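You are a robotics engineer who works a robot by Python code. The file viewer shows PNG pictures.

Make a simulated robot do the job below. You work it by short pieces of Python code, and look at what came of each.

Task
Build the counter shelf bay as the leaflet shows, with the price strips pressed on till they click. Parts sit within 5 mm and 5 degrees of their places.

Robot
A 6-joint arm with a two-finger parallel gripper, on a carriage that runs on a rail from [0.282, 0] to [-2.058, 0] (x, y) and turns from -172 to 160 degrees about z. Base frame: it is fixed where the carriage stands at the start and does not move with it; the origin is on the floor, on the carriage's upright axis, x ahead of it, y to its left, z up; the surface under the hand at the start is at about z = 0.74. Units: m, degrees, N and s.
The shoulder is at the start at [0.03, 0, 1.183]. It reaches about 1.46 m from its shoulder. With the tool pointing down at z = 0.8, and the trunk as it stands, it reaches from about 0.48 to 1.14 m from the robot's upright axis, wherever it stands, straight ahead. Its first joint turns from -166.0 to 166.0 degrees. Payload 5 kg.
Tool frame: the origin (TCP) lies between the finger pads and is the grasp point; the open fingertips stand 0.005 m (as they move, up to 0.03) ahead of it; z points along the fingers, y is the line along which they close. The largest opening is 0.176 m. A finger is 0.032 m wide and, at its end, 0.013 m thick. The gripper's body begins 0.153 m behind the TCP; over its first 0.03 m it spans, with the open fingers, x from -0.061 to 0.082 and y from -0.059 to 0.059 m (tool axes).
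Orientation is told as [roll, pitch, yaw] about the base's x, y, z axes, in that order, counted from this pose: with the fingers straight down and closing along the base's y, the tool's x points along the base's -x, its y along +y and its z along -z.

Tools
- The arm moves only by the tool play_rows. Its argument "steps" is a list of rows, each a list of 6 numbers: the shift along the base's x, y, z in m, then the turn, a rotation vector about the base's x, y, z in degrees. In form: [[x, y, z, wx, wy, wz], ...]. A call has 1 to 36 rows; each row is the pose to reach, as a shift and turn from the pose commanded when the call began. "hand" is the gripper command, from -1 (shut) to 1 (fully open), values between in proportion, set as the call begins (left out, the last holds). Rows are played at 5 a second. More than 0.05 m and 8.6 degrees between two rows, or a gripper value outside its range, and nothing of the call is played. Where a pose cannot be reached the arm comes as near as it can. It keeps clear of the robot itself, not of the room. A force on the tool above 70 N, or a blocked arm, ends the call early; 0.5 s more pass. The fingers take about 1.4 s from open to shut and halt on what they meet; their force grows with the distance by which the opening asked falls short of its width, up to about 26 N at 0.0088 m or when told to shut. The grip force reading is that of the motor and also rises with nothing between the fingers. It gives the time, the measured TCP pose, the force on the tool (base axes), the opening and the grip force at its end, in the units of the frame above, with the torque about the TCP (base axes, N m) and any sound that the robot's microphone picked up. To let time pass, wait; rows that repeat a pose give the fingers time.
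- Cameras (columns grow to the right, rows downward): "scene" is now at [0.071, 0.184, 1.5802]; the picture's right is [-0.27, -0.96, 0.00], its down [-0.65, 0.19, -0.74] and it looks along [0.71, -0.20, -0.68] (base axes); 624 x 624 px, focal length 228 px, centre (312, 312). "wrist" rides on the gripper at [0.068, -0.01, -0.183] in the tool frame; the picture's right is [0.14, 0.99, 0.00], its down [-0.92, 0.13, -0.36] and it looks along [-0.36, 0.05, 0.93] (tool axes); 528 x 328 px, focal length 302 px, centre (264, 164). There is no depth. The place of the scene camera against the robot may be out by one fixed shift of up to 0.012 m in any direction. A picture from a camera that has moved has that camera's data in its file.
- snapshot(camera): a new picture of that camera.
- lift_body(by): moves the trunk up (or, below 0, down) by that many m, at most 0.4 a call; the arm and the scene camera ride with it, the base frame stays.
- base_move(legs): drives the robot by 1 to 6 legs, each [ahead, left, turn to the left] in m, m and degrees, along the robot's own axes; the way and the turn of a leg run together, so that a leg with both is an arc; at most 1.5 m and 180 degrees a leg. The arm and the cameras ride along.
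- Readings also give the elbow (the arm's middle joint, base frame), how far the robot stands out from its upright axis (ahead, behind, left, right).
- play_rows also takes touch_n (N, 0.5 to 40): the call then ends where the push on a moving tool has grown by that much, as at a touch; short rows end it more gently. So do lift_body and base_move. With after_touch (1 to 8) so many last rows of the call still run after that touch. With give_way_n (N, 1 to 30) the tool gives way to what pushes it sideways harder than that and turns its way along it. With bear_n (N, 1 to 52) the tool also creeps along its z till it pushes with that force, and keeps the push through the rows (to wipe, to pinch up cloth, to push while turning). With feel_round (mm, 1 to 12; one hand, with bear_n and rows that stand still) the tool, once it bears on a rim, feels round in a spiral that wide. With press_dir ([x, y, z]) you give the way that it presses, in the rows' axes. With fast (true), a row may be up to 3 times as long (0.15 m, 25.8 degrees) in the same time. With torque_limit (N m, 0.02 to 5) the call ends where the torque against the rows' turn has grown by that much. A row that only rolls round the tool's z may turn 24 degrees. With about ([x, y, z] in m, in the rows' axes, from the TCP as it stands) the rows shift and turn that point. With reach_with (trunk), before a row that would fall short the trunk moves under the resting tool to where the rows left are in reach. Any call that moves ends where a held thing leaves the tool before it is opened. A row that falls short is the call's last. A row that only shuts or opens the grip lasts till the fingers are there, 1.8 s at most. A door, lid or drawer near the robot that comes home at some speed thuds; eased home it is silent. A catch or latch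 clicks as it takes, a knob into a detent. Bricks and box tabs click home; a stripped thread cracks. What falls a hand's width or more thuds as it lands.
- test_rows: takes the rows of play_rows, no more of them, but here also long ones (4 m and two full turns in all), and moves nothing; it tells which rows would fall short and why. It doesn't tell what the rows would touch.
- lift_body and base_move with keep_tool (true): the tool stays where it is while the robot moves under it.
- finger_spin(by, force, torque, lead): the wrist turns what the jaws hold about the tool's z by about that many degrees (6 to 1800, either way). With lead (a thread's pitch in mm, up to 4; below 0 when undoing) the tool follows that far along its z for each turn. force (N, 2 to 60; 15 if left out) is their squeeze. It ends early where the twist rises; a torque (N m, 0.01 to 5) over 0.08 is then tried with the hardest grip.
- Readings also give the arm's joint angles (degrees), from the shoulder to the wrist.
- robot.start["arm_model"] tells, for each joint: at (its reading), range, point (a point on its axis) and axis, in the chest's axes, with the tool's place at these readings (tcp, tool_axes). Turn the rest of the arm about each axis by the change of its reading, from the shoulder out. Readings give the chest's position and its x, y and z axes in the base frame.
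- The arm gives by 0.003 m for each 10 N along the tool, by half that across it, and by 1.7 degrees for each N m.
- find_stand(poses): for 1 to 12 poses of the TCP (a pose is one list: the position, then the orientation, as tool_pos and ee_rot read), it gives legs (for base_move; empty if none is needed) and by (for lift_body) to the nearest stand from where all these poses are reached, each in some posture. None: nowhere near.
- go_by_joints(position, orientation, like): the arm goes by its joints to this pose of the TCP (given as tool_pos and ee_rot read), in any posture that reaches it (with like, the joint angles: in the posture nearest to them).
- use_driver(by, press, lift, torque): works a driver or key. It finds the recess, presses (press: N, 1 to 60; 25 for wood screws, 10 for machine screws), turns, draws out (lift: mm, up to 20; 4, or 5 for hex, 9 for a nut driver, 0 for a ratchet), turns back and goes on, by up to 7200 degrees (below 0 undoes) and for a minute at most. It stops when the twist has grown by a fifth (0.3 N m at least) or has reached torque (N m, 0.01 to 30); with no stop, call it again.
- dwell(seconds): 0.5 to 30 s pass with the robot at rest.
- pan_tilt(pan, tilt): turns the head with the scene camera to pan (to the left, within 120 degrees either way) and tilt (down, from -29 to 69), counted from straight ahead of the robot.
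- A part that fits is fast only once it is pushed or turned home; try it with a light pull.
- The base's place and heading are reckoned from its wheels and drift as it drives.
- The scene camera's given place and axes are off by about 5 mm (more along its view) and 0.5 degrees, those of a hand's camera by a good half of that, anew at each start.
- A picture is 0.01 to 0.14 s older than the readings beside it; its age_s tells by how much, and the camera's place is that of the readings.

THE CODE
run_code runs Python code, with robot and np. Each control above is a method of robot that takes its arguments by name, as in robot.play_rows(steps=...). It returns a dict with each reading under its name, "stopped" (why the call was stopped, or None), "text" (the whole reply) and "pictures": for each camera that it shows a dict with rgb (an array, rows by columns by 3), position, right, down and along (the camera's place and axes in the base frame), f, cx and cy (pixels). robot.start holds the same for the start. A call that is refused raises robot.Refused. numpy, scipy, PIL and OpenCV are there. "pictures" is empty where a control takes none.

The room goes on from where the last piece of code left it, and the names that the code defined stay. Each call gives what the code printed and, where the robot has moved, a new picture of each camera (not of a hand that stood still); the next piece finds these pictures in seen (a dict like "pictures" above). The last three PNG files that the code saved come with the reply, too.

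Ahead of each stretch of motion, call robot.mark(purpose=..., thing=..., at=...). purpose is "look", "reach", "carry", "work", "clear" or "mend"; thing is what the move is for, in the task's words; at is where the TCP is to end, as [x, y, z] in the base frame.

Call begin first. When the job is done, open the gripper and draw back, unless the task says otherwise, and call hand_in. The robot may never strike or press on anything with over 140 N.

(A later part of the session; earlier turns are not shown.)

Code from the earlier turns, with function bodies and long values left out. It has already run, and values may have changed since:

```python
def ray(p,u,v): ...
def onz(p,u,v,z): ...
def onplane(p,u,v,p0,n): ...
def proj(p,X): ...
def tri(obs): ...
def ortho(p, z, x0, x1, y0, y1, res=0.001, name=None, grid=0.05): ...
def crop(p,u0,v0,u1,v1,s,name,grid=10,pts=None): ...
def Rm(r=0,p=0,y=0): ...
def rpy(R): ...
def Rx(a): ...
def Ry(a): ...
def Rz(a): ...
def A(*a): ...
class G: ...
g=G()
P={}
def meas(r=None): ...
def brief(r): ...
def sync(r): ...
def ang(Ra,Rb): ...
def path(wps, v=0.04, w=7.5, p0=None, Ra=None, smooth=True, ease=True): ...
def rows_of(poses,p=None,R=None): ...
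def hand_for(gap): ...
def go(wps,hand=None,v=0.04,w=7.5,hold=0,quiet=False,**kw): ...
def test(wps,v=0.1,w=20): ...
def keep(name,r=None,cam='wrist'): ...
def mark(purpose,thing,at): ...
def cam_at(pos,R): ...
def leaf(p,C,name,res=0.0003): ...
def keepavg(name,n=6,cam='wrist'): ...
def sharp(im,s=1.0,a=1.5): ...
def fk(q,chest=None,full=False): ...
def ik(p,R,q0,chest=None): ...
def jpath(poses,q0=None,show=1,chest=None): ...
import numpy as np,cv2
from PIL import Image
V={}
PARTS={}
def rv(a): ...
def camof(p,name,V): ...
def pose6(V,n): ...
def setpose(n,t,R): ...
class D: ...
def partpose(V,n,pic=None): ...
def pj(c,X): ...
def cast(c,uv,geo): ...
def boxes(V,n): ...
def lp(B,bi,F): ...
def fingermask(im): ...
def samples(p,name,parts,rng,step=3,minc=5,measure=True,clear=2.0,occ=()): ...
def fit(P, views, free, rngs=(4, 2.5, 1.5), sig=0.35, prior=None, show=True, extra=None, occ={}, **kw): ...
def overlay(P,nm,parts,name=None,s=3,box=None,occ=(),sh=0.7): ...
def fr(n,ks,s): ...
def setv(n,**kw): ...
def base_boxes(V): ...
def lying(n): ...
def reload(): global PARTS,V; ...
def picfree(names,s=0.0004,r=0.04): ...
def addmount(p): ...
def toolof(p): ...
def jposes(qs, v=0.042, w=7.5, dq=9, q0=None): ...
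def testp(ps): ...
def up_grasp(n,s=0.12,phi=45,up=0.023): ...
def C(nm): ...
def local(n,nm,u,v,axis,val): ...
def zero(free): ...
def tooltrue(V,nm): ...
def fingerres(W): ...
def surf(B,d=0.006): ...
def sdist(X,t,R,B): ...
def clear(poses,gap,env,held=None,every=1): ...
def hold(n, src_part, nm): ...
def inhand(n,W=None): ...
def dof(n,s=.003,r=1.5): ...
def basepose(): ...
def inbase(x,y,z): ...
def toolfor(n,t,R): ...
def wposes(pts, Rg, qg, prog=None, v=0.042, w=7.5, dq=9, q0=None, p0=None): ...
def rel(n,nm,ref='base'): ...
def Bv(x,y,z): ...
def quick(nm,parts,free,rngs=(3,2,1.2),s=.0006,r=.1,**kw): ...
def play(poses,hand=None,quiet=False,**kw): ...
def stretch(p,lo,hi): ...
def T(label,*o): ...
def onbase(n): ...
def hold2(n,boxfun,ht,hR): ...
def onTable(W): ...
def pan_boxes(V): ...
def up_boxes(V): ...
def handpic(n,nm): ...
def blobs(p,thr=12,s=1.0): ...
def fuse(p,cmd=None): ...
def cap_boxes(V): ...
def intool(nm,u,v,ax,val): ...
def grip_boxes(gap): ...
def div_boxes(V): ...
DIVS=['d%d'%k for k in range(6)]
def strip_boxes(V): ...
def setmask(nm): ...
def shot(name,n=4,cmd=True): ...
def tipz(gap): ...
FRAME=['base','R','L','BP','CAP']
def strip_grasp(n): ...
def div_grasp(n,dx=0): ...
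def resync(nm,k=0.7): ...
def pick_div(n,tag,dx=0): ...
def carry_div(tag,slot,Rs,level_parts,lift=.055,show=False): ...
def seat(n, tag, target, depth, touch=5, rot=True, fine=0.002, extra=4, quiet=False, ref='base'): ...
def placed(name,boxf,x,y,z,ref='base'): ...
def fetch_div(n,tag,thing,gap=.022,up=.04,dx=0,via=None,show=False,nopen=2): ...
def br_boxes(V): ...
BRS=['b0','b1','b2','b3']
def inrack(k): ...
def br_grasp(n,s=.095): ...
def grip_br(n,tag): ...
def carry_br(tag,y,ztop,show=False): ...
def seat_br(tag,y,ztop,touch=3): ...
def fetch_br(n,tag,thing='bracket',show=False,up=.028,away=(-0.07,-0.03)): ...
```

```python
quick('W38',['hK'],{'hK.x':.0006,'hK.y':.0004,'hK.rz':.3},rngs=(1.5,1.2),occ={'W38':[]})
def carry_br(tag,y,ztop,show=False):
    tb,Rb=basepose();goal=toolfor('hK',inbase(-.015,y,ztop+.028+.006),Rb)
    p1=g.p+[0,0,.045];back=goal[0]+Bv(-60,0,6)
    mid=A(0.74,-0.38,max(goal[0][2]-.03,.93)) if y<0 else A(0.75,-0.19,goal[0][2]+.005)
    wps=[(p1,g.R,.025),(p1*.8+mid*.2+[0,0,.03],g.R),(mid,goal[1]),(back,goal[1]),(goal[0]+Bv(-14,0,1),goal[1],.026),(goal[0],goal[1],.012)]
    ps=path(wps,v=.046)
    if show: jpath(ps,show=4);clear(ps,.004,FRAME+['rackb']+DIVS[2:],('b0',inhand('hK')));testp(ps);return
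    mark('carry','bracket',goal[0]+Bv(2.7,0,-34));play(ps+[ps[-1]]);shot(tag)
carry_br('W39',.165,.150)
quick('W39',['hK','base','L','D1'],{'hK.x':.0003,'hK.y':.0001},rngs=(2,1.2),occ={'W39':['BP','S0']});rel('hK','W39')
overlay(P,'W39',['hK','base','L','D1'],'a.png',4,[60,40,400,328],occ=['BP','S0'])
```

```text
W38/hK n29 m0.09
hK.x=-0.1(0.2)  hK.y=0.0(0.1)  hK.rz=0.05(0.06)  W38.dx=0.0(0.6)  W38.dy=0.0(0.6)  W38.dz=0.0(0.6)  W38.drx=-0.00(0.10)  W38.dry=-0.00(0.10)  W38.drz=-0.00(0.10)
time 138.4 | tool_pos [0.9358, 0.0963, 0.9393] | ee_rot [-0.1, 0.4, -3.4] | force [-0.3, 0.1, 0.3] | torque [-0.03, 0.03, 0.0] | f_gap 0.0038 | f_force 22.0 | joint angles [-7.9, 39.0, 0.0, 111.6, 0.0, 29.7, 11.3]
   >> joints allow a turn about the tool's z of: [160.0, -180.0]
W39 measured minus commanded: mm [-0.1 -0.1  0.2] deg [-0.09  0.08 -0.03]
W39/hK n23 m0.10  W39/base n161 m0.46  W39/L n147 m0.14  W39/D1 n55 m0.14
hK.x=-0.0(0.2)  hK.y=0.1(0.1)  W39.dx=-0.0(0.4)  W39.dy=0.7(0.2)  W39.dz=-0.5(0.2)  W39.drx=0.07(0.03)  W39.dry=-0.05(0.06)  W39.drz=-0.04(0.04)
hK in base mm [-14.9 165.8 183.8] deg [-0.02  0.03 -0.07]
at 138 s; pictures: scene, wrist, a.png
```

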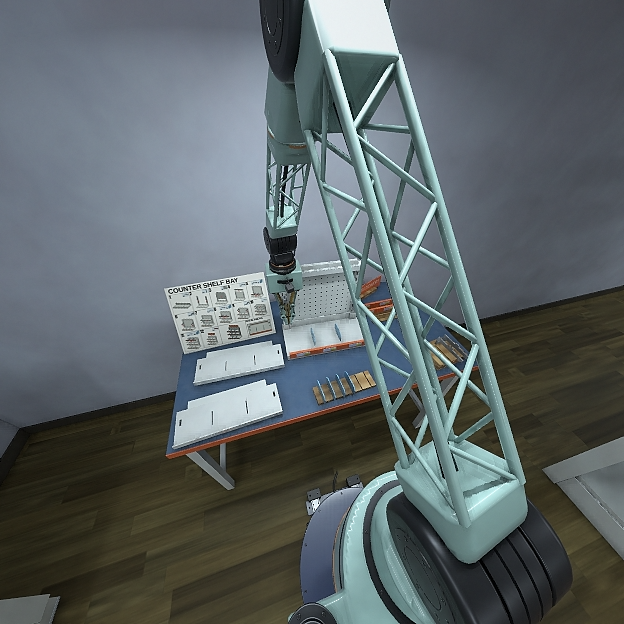

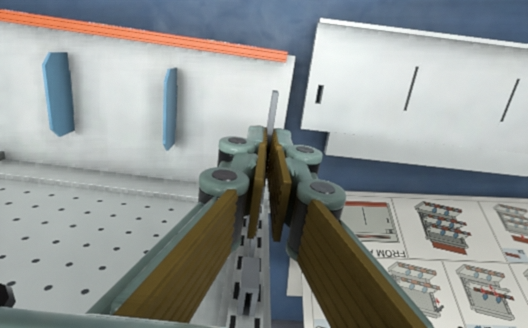

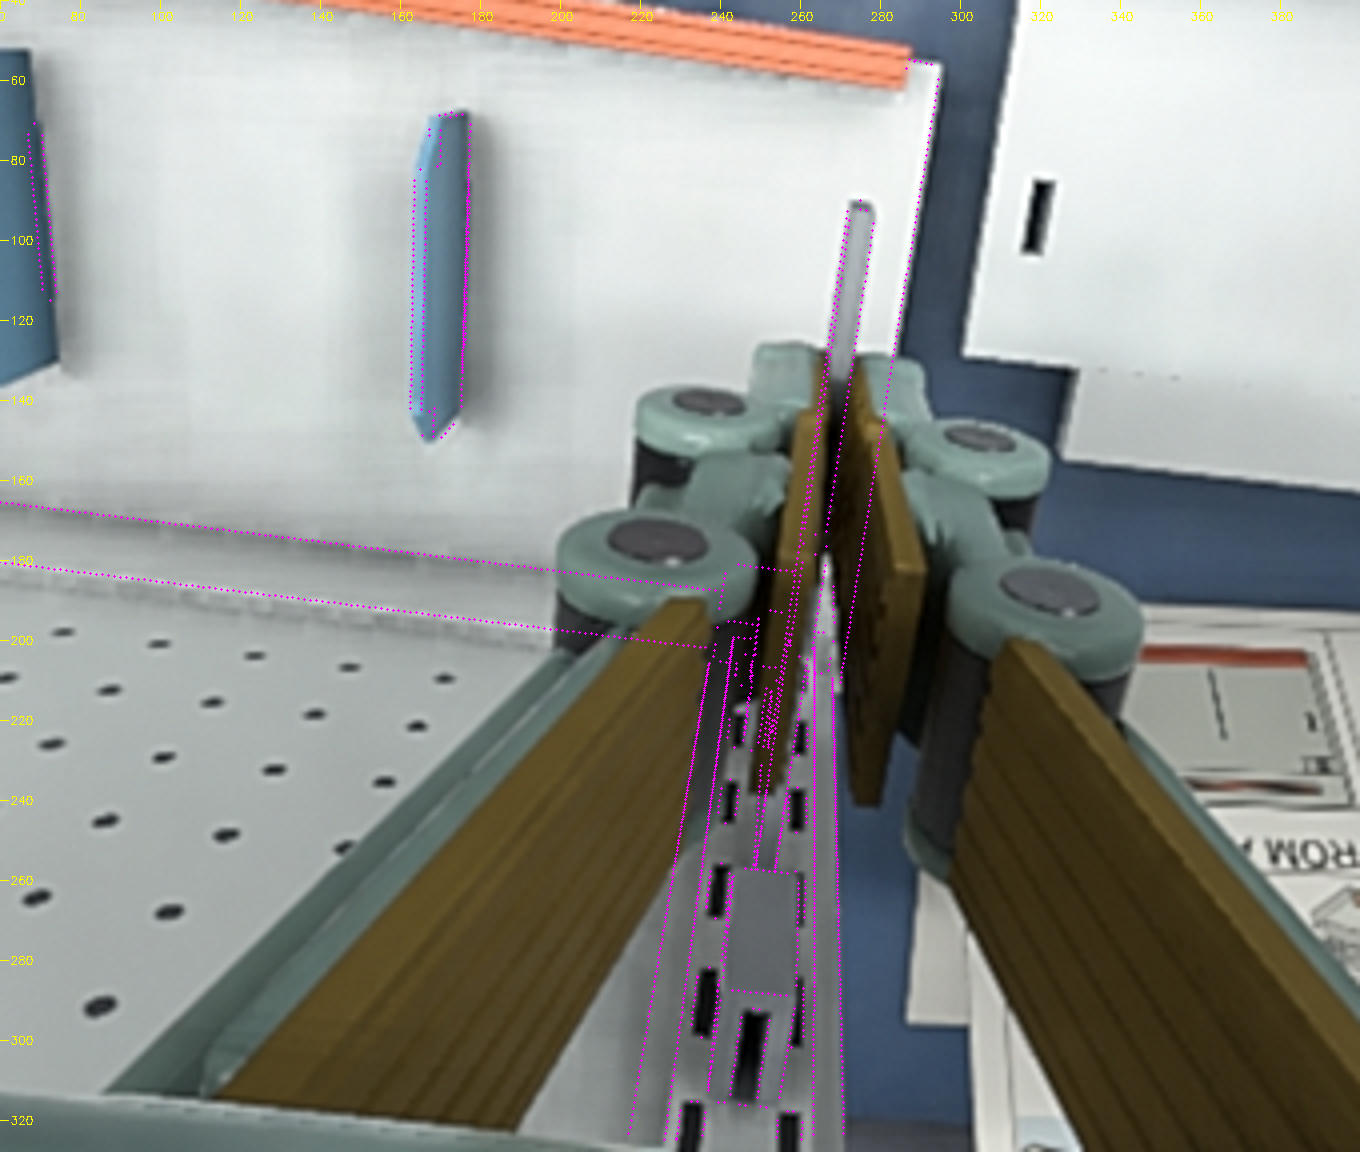

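```python
seat_br('W39',.165,.150)
shot('W40',cmd=False)
quick('W40',['hK','base','L','D1'],{'hK.x':.0005,'hK.y':.0003,'hK.ry':.5},rngs=(2.5,1.2),s=.001,occ={'W40':['BP','S0','D0']});rel('hK','W40')
def shelf_boxes(V):
    d=D(V,'SH')  # origin: under side, midway between the two bracket holes
    o=[(-d.f,d.n,-d.w,d.w,0,d.t,0),(d.n,d.b,-d.nw,d.nw,0,d.t,0),(-d.f,-d.f+d.lt,-d.lw,d.lw,d.t,d.t+d.lh,0)]
    for s in(-1,1): o+=[(-d.hl,d.hl,s*d.hy-d.hw,s*d.hy+d.hw,d.t,d.t+1e-5,1),(d.q0,d.q1,s*d.qy-d.qw,s*d.qy+d.qw,d.t,d.t+1e-5,1)]
    return o
setv('SH',f=.0795,n=.0435,b=.0745,w=.18,nw=.144,t=.008,lt=.004,lw=.18,lh=.01,hl=.011,hy=.165,hw=.003,q0=-.0415,q1=.0095,qy=.06,qw=.002)
setv('shA',x=.9160,y=.3245,z=.7555,rz=-1.0);PARTS['shA']=(shelf_boxes,None)
overlay(P,'W39',['shA'],'a.png',6,[295,10,528,185])
```

```text
hK in base mm [-14.9 165.8 183.8] deg [-0.02  0.03 -0.07]
time 140.1 | tool_pos [0.9388, 0.0953, 0.9341] | ee_rot [0.0, 0.4, -3.5] | force [0.1, 0.6, -0.2] | torque [0.0, 0.03, -0.04] | f_gap 0.0038 | f_force 21.8 | joint angles [-7.7, 39.5, 0.0, 111.3, -0.1, 29.5, 11.1]
   >> joints allow a turn about the tool's z of: [160.0, -180.0]
   >> stopped in row 6: the force on the tool changed by as much as was asked; the commanded pose now lies on the row's line, as far along as the tool got
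went down 4.4 of 33.8
W40 measured minus commanded: mm [ 0.4 -0.7 -0.3] deg [-0.03  0.07 -0.02]
W40/hK n23 m0.12  W40/base n151 m0.31  W40/L n108 m0.13  W40/D1 n54 m0.13
hK.x=-0.0(0.2)  hK.y=0.3(0.1)  hK.ry=0.07(0.47)  W40.dx=-0.3(0.4)  W40.dy=0.5(0.2)  W40.dz=-1.3(0.2)  W40.drx=-0.02(0.03)  W40.dry=-0.02(0.07)  W40.drz=-0.03(0.04)
hK in base mm [-12.1 164.1 177.8] deg [-0.06  0.12 -0.05]
Traceback (most recent call last):
  File "code93", line 10, in <module>
    setv('SH',f=.0795,n=.0435,b=.0745,w=.18,nw=.144,t=.008,lt=.004,lw=.18,lh=.01,hl=.011,hy=.165,hw=.003,q0=-.0415,q1=.0095,qy=.06,qw=.002)
    ~~~~^^^^^^^^^^^^^^^^^^^^^^^^^^^^^^^^^^^^^^^^^^^^^^^^^^^^^^^^^^^^^^^^^^^^^^^^^^^^^^^^^^^^^^^^^^^^^^^^^^^^^^^^^^^^^^^^^^^^^^^^^^^^^^^^^^^
TypeError: setv() got multiple values for argument 'n'
at 140 s; pictures: scene, wrist
```

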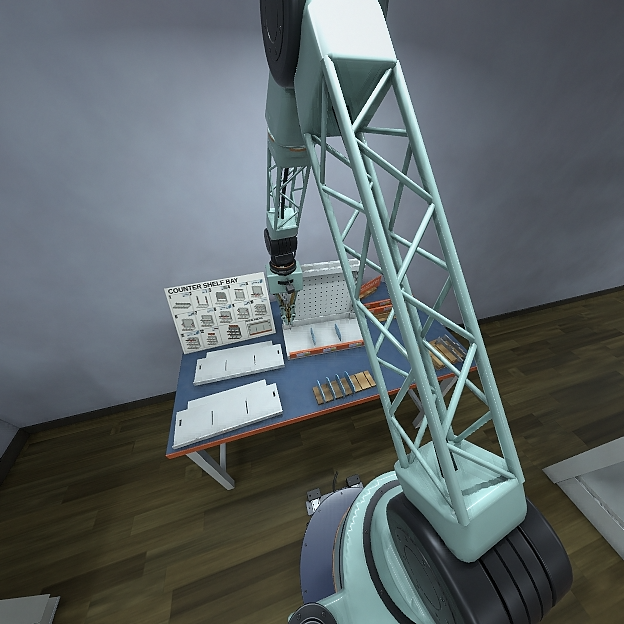

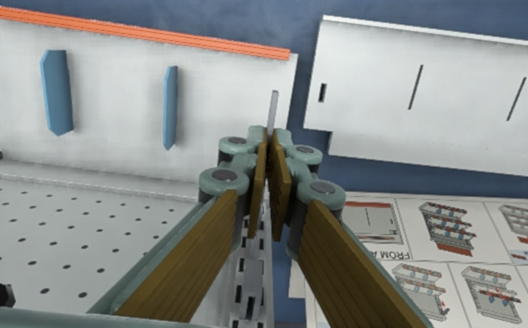

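```python
mark('mend','bracket',g.p+Bv(0,.7,-28))
p0=g.p.copy();sh=Bv(-.2,.75,0)
r=go([(p0+sh*.5+Bv(0,0,1),None,.001),(p0+sh+Bv(0,0,.8),None,.0005),(p0+sh+Bv(0,0,-6),None,.002),(p0+sh+Bv(0,0,-25),None,.004),(p0+sh+Bv(0,0,-33),None,.002)],touch_n=3)
print((p0[2]-meas()[0][2])*1e3)
shot('W41',cmd=False)
quick('W41',['hK','base','L','D1'],{'hK.x':.0005,'hK.y':.0003,'hK.ry':.5},rngs=(2.5,1.2),s=.001,occ={'W41':['BP','S0','D0']});rel('hK','W41')
def shelf_boxes(V):
    d=D(V,'SH')  # origin: under side, midway between the two bracket holes
    o=[(-d.f,d.nx,-d.w,d.w,0,d.t,0),(d.nx,d.b,-d.nw,d.nw,0,d.t,0),(-d.f,-d.f+d.lt,-d.lw,d.lw,d.t,d.t+d.lh,0)]
    for s in(-1,1): o+=[(-d.hl,d.hl,s*d.hy-d.hw,s*d.hy+d.hw,d.t,d.t+1e-5,1),(d.q0,d.q1,s*d.qy-d.qw,s*d.qy+d.qw,d.t,d.t+1e-5,1)]
    return o
setv('SH',f=.0795,nx=.0435,b=.0745,w=.18,nw=.144,t=.008,lt=.004,lw=.18,lh=.01,hl=.011,hy=.165,hw=.003,q0=-.0415,q1=.0095,qy=.06,qw=.002)
setv('shA',x=.9160,y=.3245,z=.7555,rz=-1.0);PARTS['shA']=(shelf_boxes,None)
overlay(P,'W39',['shA'],'a.png',6,[295,10,528,185])
```

```text
time 143.7 | tool_pos [0.9387, 0.0961, 0.9052] | ee_rot [-0.1, 0.2, -3.4] | force [-0.2, 0.6, 0.1] | torque [-0.03, 0.02, 0.01] | f_gap 0.0038 | f_force 21.7 | joint angles [-7.8, 41.7, 0.0, 111.7, -0.1, 26.8, 11.2]
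   >> joints allow a turn about the tool's z of: [160.0, -180.0]
   >> stopped in row 15: the force on the tool changed by as much as was asked; the commanded pose now lies on the row's line, as far along as the tool got
28.90000017281902
W41 measured minus commanded: mm [ 0.7 -0.4 -1.1] deg [-0.08 -0.1   0.04]
W41/hK n20 m0.28  W41/base n152 m0.25  W41/L n120 m0.13  W41/D1 n64 m0.18
hK.x=-0.0(0.2)  hK.y=0.2(0.1)  hK.ry=0.35(0.47)  W41.dx=0.1(0.4)  W41.dy=0.2(0.3)  W41.dz=-0.7(0.2)  W41.drx=0.05(0.05)  W41.dry=0.03(0.06)  W41.drz=-0.03(0.04)
hK in base mm [-11.8 165.2 148.5] deg [-0.03  0.29  0.01]
at 144 s; pictures: scene, wrist, a.png
```

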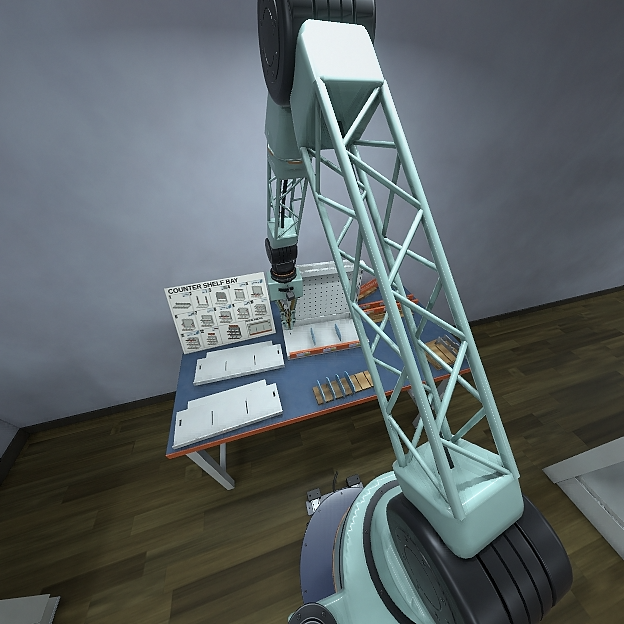

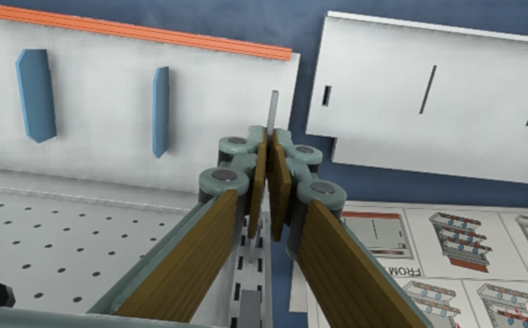

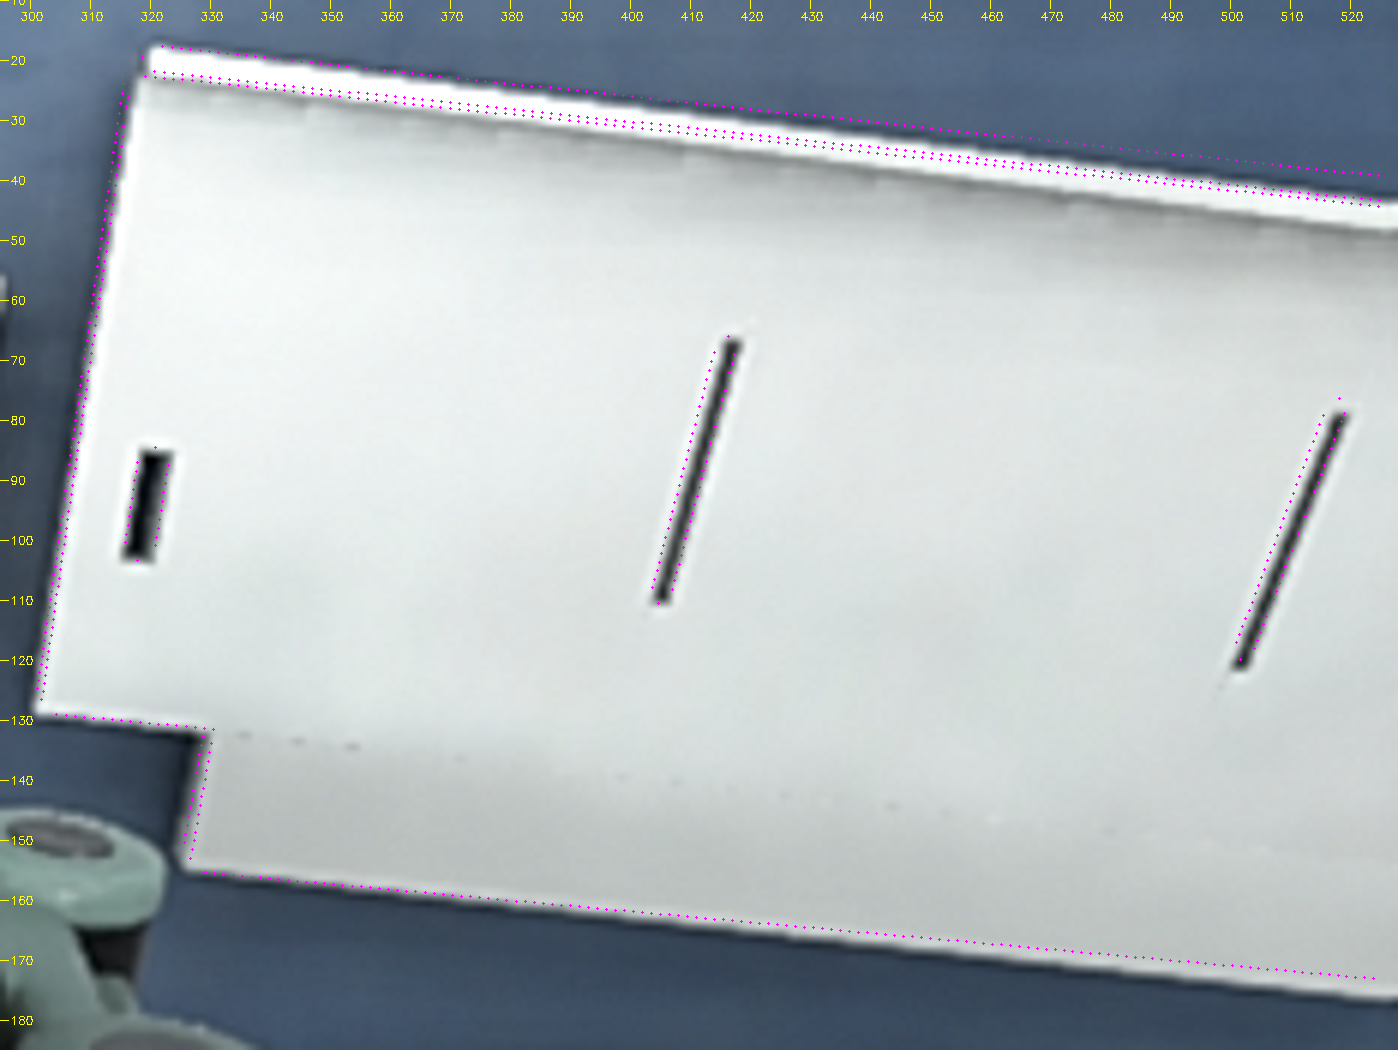

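```python
placed('K1',br_boxes,-.0123,.165,.150)
setv('shA',x=.9185,y=.3245,z=.7555,rz=-1.9)
vs={k:['shA'] for k in ['W2','W14','W33','W32','W39','W40','W41','W15','W21']}
oc={'W14':['L'],'W15':['L'],'W21':['hC']}
fS={**fr('shA','x y z',.003),**fr('shA','rx ry',.3),'shA.rz':1,**fr('SH','f nx b w nw t lt lh lw hl hw q0 q1 qw',.002)}
fit(P,vs,fS,(4,2.5,1.5,1.2),clear=1.2,occ=oc)
a=overlay(P,'W33',['shA'],None,4,[420,0,528,225]);b=overlay(P,'W39',['shA'],None,4,[295,0,528,225]);Image.fromarray(np.hstack([a,b])).save('a.png')
cs=C('S1')
for u,v in [(275.7,383),(176.7,412.3),(264.7,379.3),(188.3,401.5)]: print(onz(cs,u,v,.7635))
setv('shB',x=.706,y=.38,z=.7555,rz=3.3);PARTS['shB']=(shelf_boxes,None)
overlay(P,'S1',['shA','shB'],'b.png',9,[165,335,295,455])
```

```text
W2/shA n144 m0.23  W14/shA n51 m0.07  W33/shA n184 m0.07  W32/shA n192 m0.07  W39/shA n262 m0.09  W40/shA n263 m0.14  W41/shA n390 m0.12  W15/shA n108 m0.09  W21/shA n34 m0.21
shA.x=919.1(0.1)  shA.y=324.5(0.1)  shA.z=754.2(0.1)  shA.rx=0.00(0.04)  shA.ry=-0.07(0.05)  shA.rz=-2.01(0.01)  SH.f=78.9(0.1)  SH.nx=43.2(0.1)  SH.b=73.0(0.1)  SH.w=180.0(0.1)  SH.nw=143.8(0.1)  SH.t=9.8(0.1)  SH.lt=3.8(0.0)  SH.lh=9.9(0.2)  SH.lw=180.0(0.2)  SH.hl=11.0(0.1)  SH.hw=3.6(0.1)  SH.q0=-43.3(0.2)  SH.q1=7.7(0.2)  SH.qw=2.0(0.1)
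[0.7609 0.1962 0.7635]
[0.743  0.5565 0.7635]
[0.7895 0.236  0.7635]
[0.7748 0.521  0.7635]
at 144 s; pictures: a.png, b.png
```

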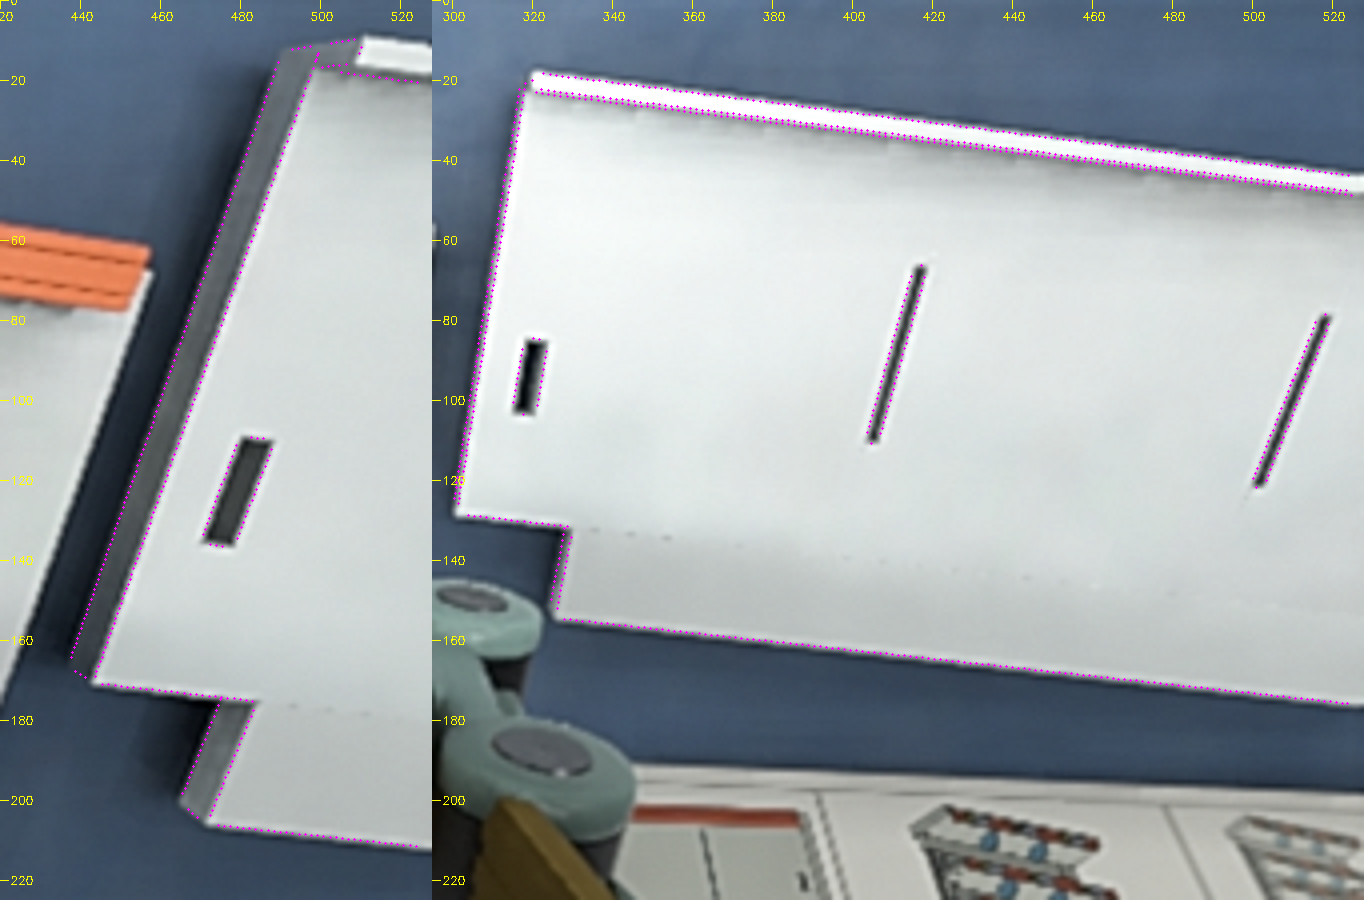

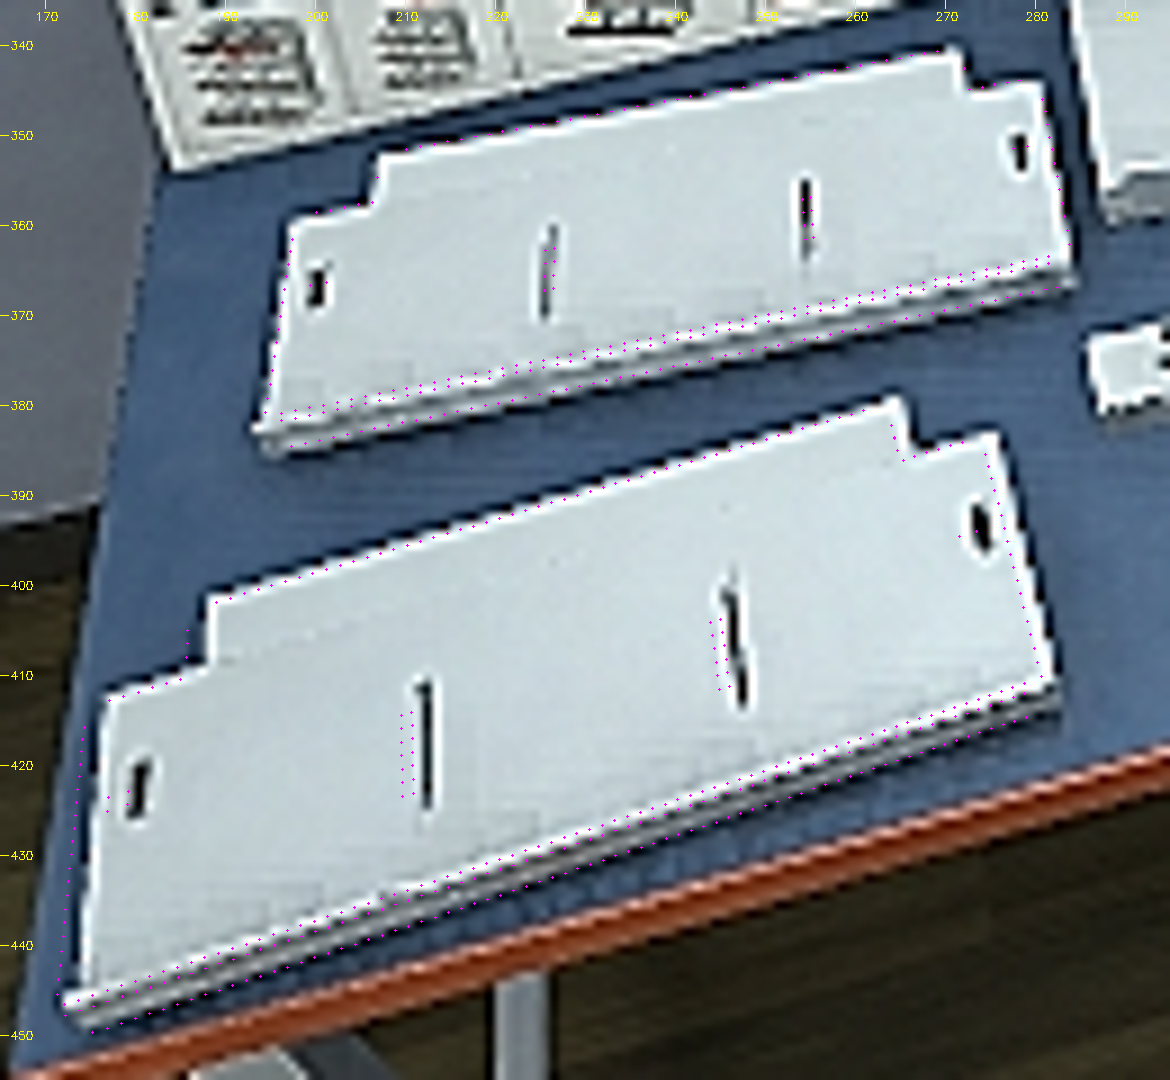

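```python
setv('SH',f=.079,nx=.043,b=.073,w=.18,nw=.144,t=.010,lt=.004,lh=.010,hl=.011,hw=.0035,q0=-.0433,q1=.0077);V['shA.z']=.754;setv('shA',rx=0,ry=0)
setv('shB',x=.707,y=.3735,z=.754,rz=3.3)
def tipz(gap): return 0.030-(0.105-np.sqrt(0.105**2-(gap/2-0.02)**2))
def grip_boxes(gap):
    h=gap/2;t=tipz(gap);o=[(-.061,.082,-.059,.059,-.26,-.153,0),(.05,.10,-.05,.04,-.23,-.165,0),(-.05,.05,-.05,.05,-.39,-.26,0),(-.065,.065,-.10,.10,-.40,-.27,0)]
    for s in(-1,1):
        o+=[(-.016,.016,s*h,s*(h+.014),t-.04,t,0),(-.018,.018,s*h,s*(h+.029),t-.115,t-.04,0)]
        z0,z1=t-.115,-.153
        for k in range(3):
            ya=h+.03+(.059-h-.03)*k/3;yb=h+.03+(.059-h-.03)*(k+1)/3
            o+=[(-.018,.018,s*(min(ya,yb)-.032),s*max(ya,yb),z0+(z1-z0)*k/3,z0+(z1-z0)*(k+1)/3,0)]
    B=np.array(o)
    for k in(0,2,4):B[:,k:k+2]=np.sort(B[:,k:k+2],1)
    return B
def sh_grasp(n):
    t,R=partpose(V,n);return t+R@A(-.003,0,.0075),R@Rz(90)@Rm(0,0,0)
pg,Rg=sh_grasp('shA');pre=pg+[0,0,.07]
resync('W41',1);p1=g.p.copy()
psa=[(p1,g.R)]*2+path([(p1+[-0.004,0,.028],g.R,.018),(p1+[-0.035,0.04,.038],Rz(8)@g.R)],v=.04,ease=False)
psb=path([(pre+[-0.03,-0.06,.07],Rg),(pre,Rg,.035)],v=.04,w=8,p0=psa[-1][0],Ra=psa[-1][1])
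jpath(psa+psb,show=3);clear(psa,.02,FRAME);clear(psb+[(pg,Rg)],.172,FRAME+['shA','shB','leaflet','table']);testp(psa+psb)
```

```text
0 [0.939 0.097 0.903] [ 0.  0. -3.] [ -8.  42. 112.   0.  27.  11.] d0  
3 [0.927 0.107 0.934] [ 0.  0. -1.] [ -9.  39. 113.   0.  29.  10.] d1  
6 [0.902 0.155 0.936] [ 0.  0. 16.] [-13.  38. 115.   0.  27.  -3.] d7  
9 [0.897 0.189 0.925] [ 0.  0. 39.] [-16.  39. 115.  -0.  27. -23.] d7  
12 [0.892 0.224 0.914] [ 0.  0. 62.] [-19.  40. 114.  -0.  26. -43.] d7  
15 [0.887 0.259 0.903] [ 0.  0. 84.] [-22.  41. 113.  -0.  25. -63.] d7  
18 [0.912 0.315 0.842] [ 0.  0. 88.] [-25.  48. 107.  -0.  25. -63.] d3  
19 [0.916 0.325 0.831] [ 0.  0. 88.] [-25.  49. 106.  -0.  25. -63.] d1  
0 g:8 K1 | 1 g:8 K1 | 2 g:8 K1 | 3 g:13 K1 | 4 g:24 K1
0 g:52 K1 | 1 g:37 K1 | 2 g:27 K1 | 3 g:23 K1 | 4 g:21 K1 | 5 g:27 K1 | 6 g:45 K1 | 7 g:61 L | 8 g:81 CAP | 9 g:102 CAP | 10 g:110 CAP | 11 g:111 CAP | 12 g:89 shA | 13 g:63 shA | 14 g:52 shA | 15 g:10 shA
20 every row is in reach
at 144 s; pictures: scene, wrist
```

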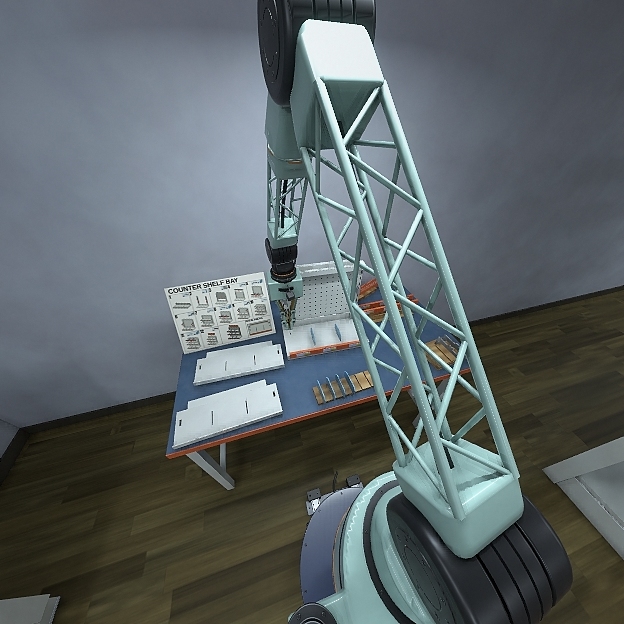

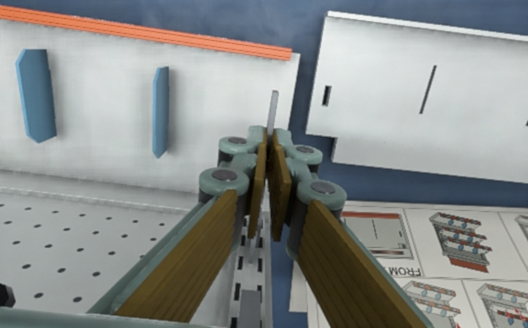

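```python
import inspect
print(len(psa),len(psb))
print(np.round(g.p,4), rpy(g.R))
print(pg, rpy(Rg), pre)
```

```text
5 15
[0.9392 0.0968 0.9034] [ 0.      0.2858 -3.3795]
[0.9161 0.3246 0.7615] [ 0.      0.     87.9889] [0.9161 0.3246 0.8315]
at 144 s; pictures: none, as the robot has not moved
```

```python
mark('clear','lower bracket',psa[-1][0])
r=play(psa,hand_for(.02),quiet=True); print(r['stopped'])
if not r['stopped']:
    mark('reach','lower shelf',pg)
    r=play(psb,hand_for(.172))
    shot('W42')
    overlay(P,'W42',['shA','shB'],'o42.png',2)
```

```text
None
time 148.8 | tool_pos [0.9147, 0.3245, 0.8334] | ee_rot [0.2, 0.5, 88.1] | force [-0.4, 0.3, 0.5] | torque [0.01, -0.03, 0.01] | f_gap 0.1715 | f_force 0.0 | joint angles [-25.5, 49.3, 0.0, 105.7, -0.7, 25.4, -62.0]
   >> joints allow a turn about the tool's z of: [230.0, -110.0]
W42 measured minus commanded: mm [-0.6  0.2  0.3] deg [-0.44  0.26  0.18]
at 149 s; pictures: scene, wrist, o42.png
```

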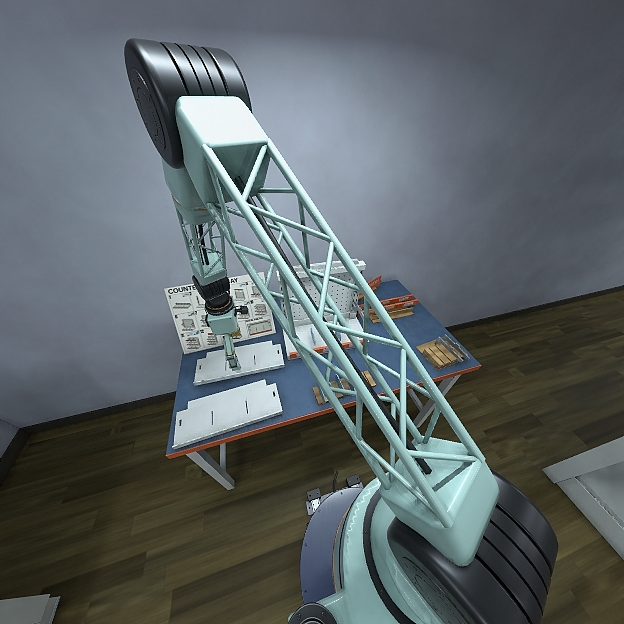

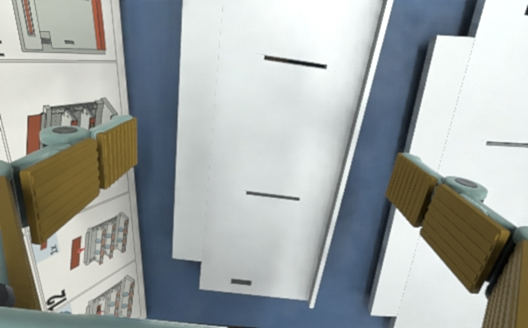

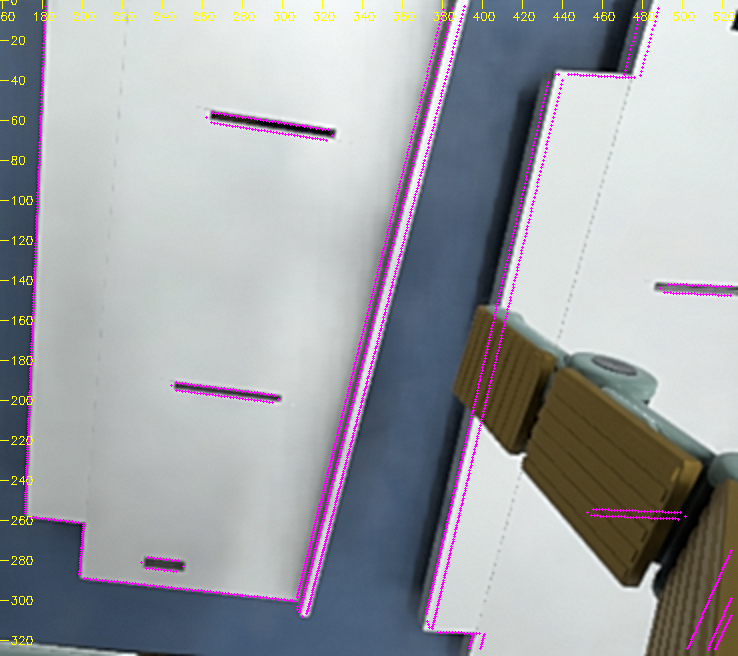

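```python
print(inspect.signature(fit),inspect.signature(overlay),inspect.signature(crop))
print({k:round(v,4) for k,v in V.items() if k.lower().startswith('sh')})
print(FRAME)
print({k:round(v,4) for k,v in V.items() if k.startswith('K0') or k.startswith('K1') or k.startswith('BR')})
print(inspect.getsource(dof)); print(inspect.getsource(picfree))
crop('W42',None,'c42.png',2) if False else None
from PIL import Image
Image.fromarray(P['W42']['rgb']).resize((1584,984),Image.BICUBIC).save('c42.png')
```

```text
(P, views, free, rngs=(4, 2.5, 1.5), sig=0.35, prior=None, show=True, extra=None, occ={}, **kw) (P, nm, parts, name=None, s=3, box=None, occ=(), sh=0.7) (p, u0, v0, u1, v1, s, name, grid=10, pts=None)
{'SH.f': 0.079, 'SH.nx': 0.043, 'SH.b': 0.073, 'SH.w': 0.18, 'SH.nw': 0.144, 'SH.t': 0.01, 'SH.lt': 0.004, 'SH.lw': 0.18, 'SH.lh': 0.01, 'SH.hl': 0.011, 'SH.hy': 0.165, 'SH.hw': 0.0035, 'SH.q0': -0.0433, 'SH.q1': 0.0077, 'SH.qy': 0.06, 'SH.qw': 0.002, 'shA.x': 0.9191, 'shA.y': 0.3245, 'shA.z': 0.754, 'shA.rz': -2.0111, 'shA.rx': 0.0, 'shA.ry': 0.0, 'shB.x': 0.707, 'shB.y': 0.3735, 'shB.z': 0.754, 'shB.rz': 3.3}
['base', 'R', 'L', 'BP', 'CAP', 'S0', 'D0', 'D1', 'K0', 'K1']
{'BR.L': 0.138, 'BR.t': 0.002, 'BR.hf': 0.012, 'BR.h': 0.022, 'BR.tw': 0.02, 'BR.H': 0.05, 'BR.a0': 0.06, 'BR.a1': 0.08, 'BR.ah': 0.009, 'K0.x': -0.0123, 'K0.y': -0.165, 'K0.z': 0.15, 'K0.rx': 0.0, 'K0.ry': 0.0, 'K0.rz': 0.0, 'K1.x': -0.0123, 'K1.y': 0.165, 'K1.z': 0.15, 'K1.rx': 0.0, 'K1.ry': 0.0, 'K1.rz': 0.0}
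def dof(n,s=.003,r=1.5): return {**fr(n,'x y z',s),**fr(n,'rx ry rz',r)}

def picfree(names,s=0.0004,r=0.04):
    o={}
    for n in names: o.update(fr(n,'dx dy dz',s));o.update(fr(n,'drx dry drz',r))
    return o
at 149 s; pictures: c42.png
```

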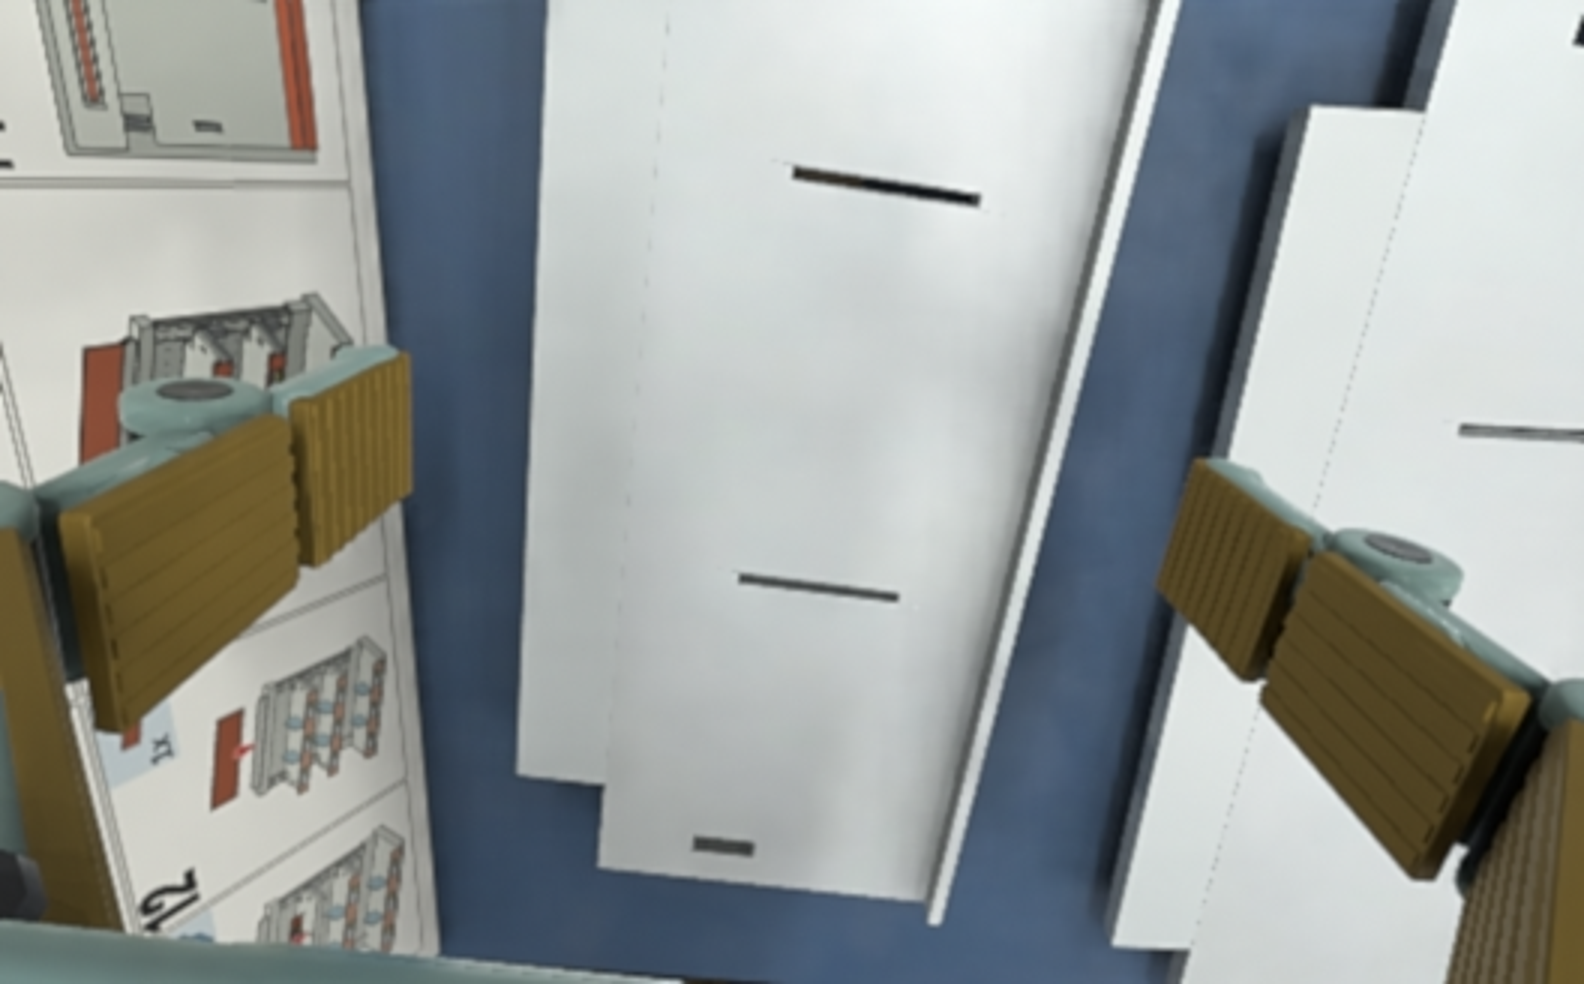

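```python
old={k:V[k] for k in V if k.startswith('sh')}
V['shB.x']+=.002
quick('W42',['shA','shB'],{**fr('shA','x y',.003),**fr('shA','rz',1),**fr('shB','x y',.004),**fr('shB','rz',1.5)},rngs=(3,2,1.2),s=.0003,r=.05)
print({k:round(V[k]-old[k],4) for k in old})
overlay(P,'W42',['shA','shB'],'o42.png',3,box=(160,0,528,328))
```

```text
W42/shA n569 m0.07  W42/shB n231 m0.08
shA.x=918.0(0.3)  shA.y=323.4(0.3)  shA.rz=-2.00(0.05)  shB.x=710.8(0.4)  shB.y=372.9(0.4)  shB.rz=2.89(0.05)  W42.dx=0.1(0.3)  W42.dy=0.0(0.3)  W42.dz=-0.1(0.1)  W42.drx=-0.08(0.03)  W42.dry=0.04(0.03)  W42.drz=-0.00(0.05)
{'shA.x': -0.0011, 'shA.y': -0.0011, 'shA.z': 0.0, 'shA.rz': 0.0098, 'shA.rx': 0.0, 'shA.ry': 0.0, 'shB.x': 0.0038, 'shB.y': -0.0006, 'shB.z': 0.0, 'shB.rz': -0.4092}
at 149 s; pictures: o42.png
```

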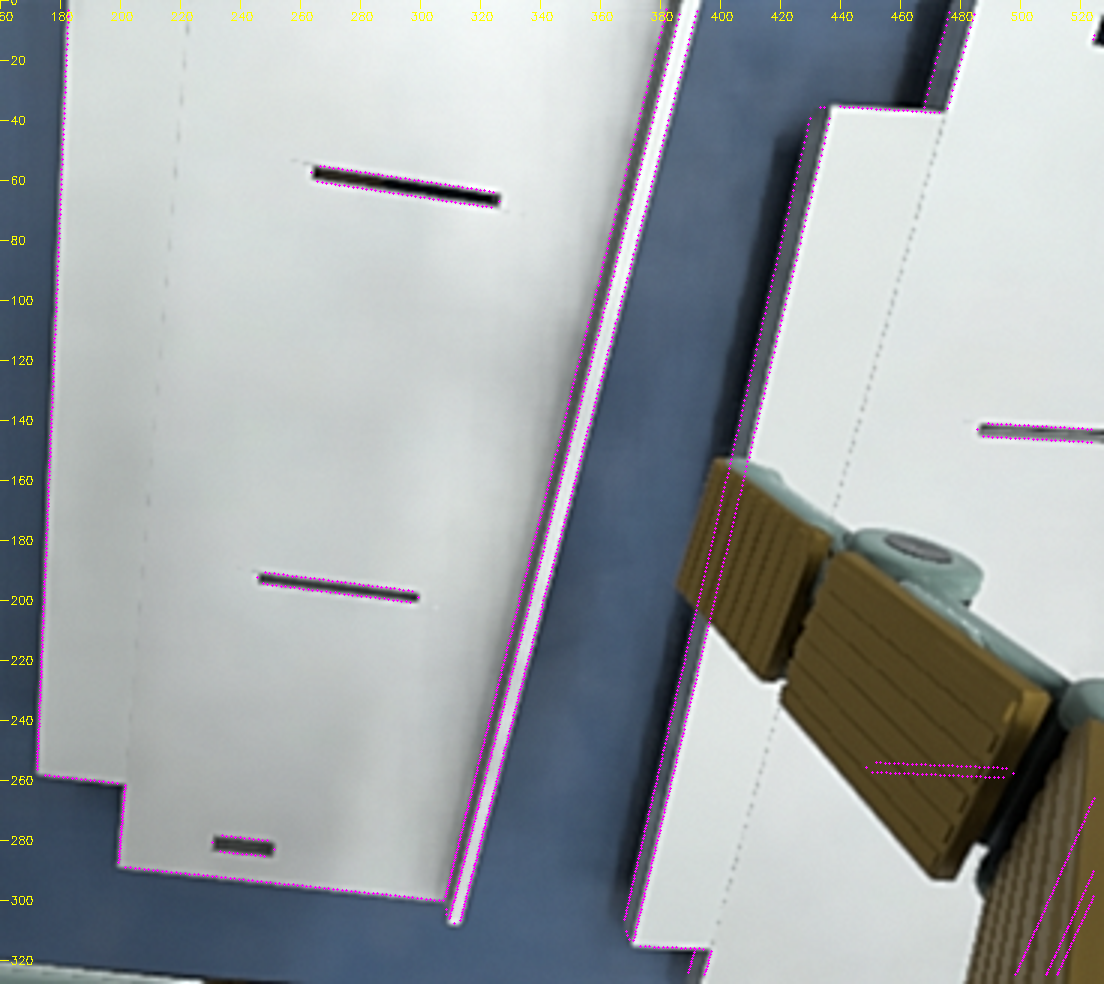

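```python
pg,Rg=sh_grasp('shA')
ps=path([(pg+[0,0,.02],Rg,.025),(pg,Rg,.012)])
clear(ps,.172,['shA','shB','leaflet','table'])
mark('reach','lower shelf',pg)
r=play(ps,quiet=False)
if not r['stopped']:
    r=go([(None,None)],hand=-1)
    F0=np.array(r['force']); print(r['text'][:600])
```

```text
0 g:39 shA | 1 g:18 shA | 2 g:10 shA | 3 g:10 shA | 4 g:10 shA
time 150.1 | tool_pos [0.914, 0.3229, 0.7622] | ee_rot [0.2, 0.3, 88.0] | force [0.2, -0.2, -0.6] | torque [0.01, 0.04, 0.03] | f_gap 0.1715 | f_force 0.0 | joint angles [-25.4, 54.7, 0.0, 105.5, -0.4, 20.0, -62.3]
   >> joints allow a turn about the tool's z of: [230.0, -110.0]
time 151.2 | tool_pos [0.9133, 0.3244, 0.7616] | ee_rot [0.1, 0.3, 88.0] | force [-0.9, 1.5, 2.5] | torque [0.06, 0.02, 0.03] | f_gap 0.1515 | f_force 25.3 | joint angles [-25.4, 54.6, 0.0, 105.6, -0.4, 19.9, -62.3]
   >> mean force: [0.14, 0.31, 1.36]
   >> joints allow a turn about the tool's z of: [230.0, -110.0]
Traceback (most recent call last):
  File "code102", line 8, in <module>
    F0=np.array(r['force']); print(r['text'][:600])
                ~^^^^^^^^^
KeyError: 'force'
at 151 s; pictures: scene, wrist
```

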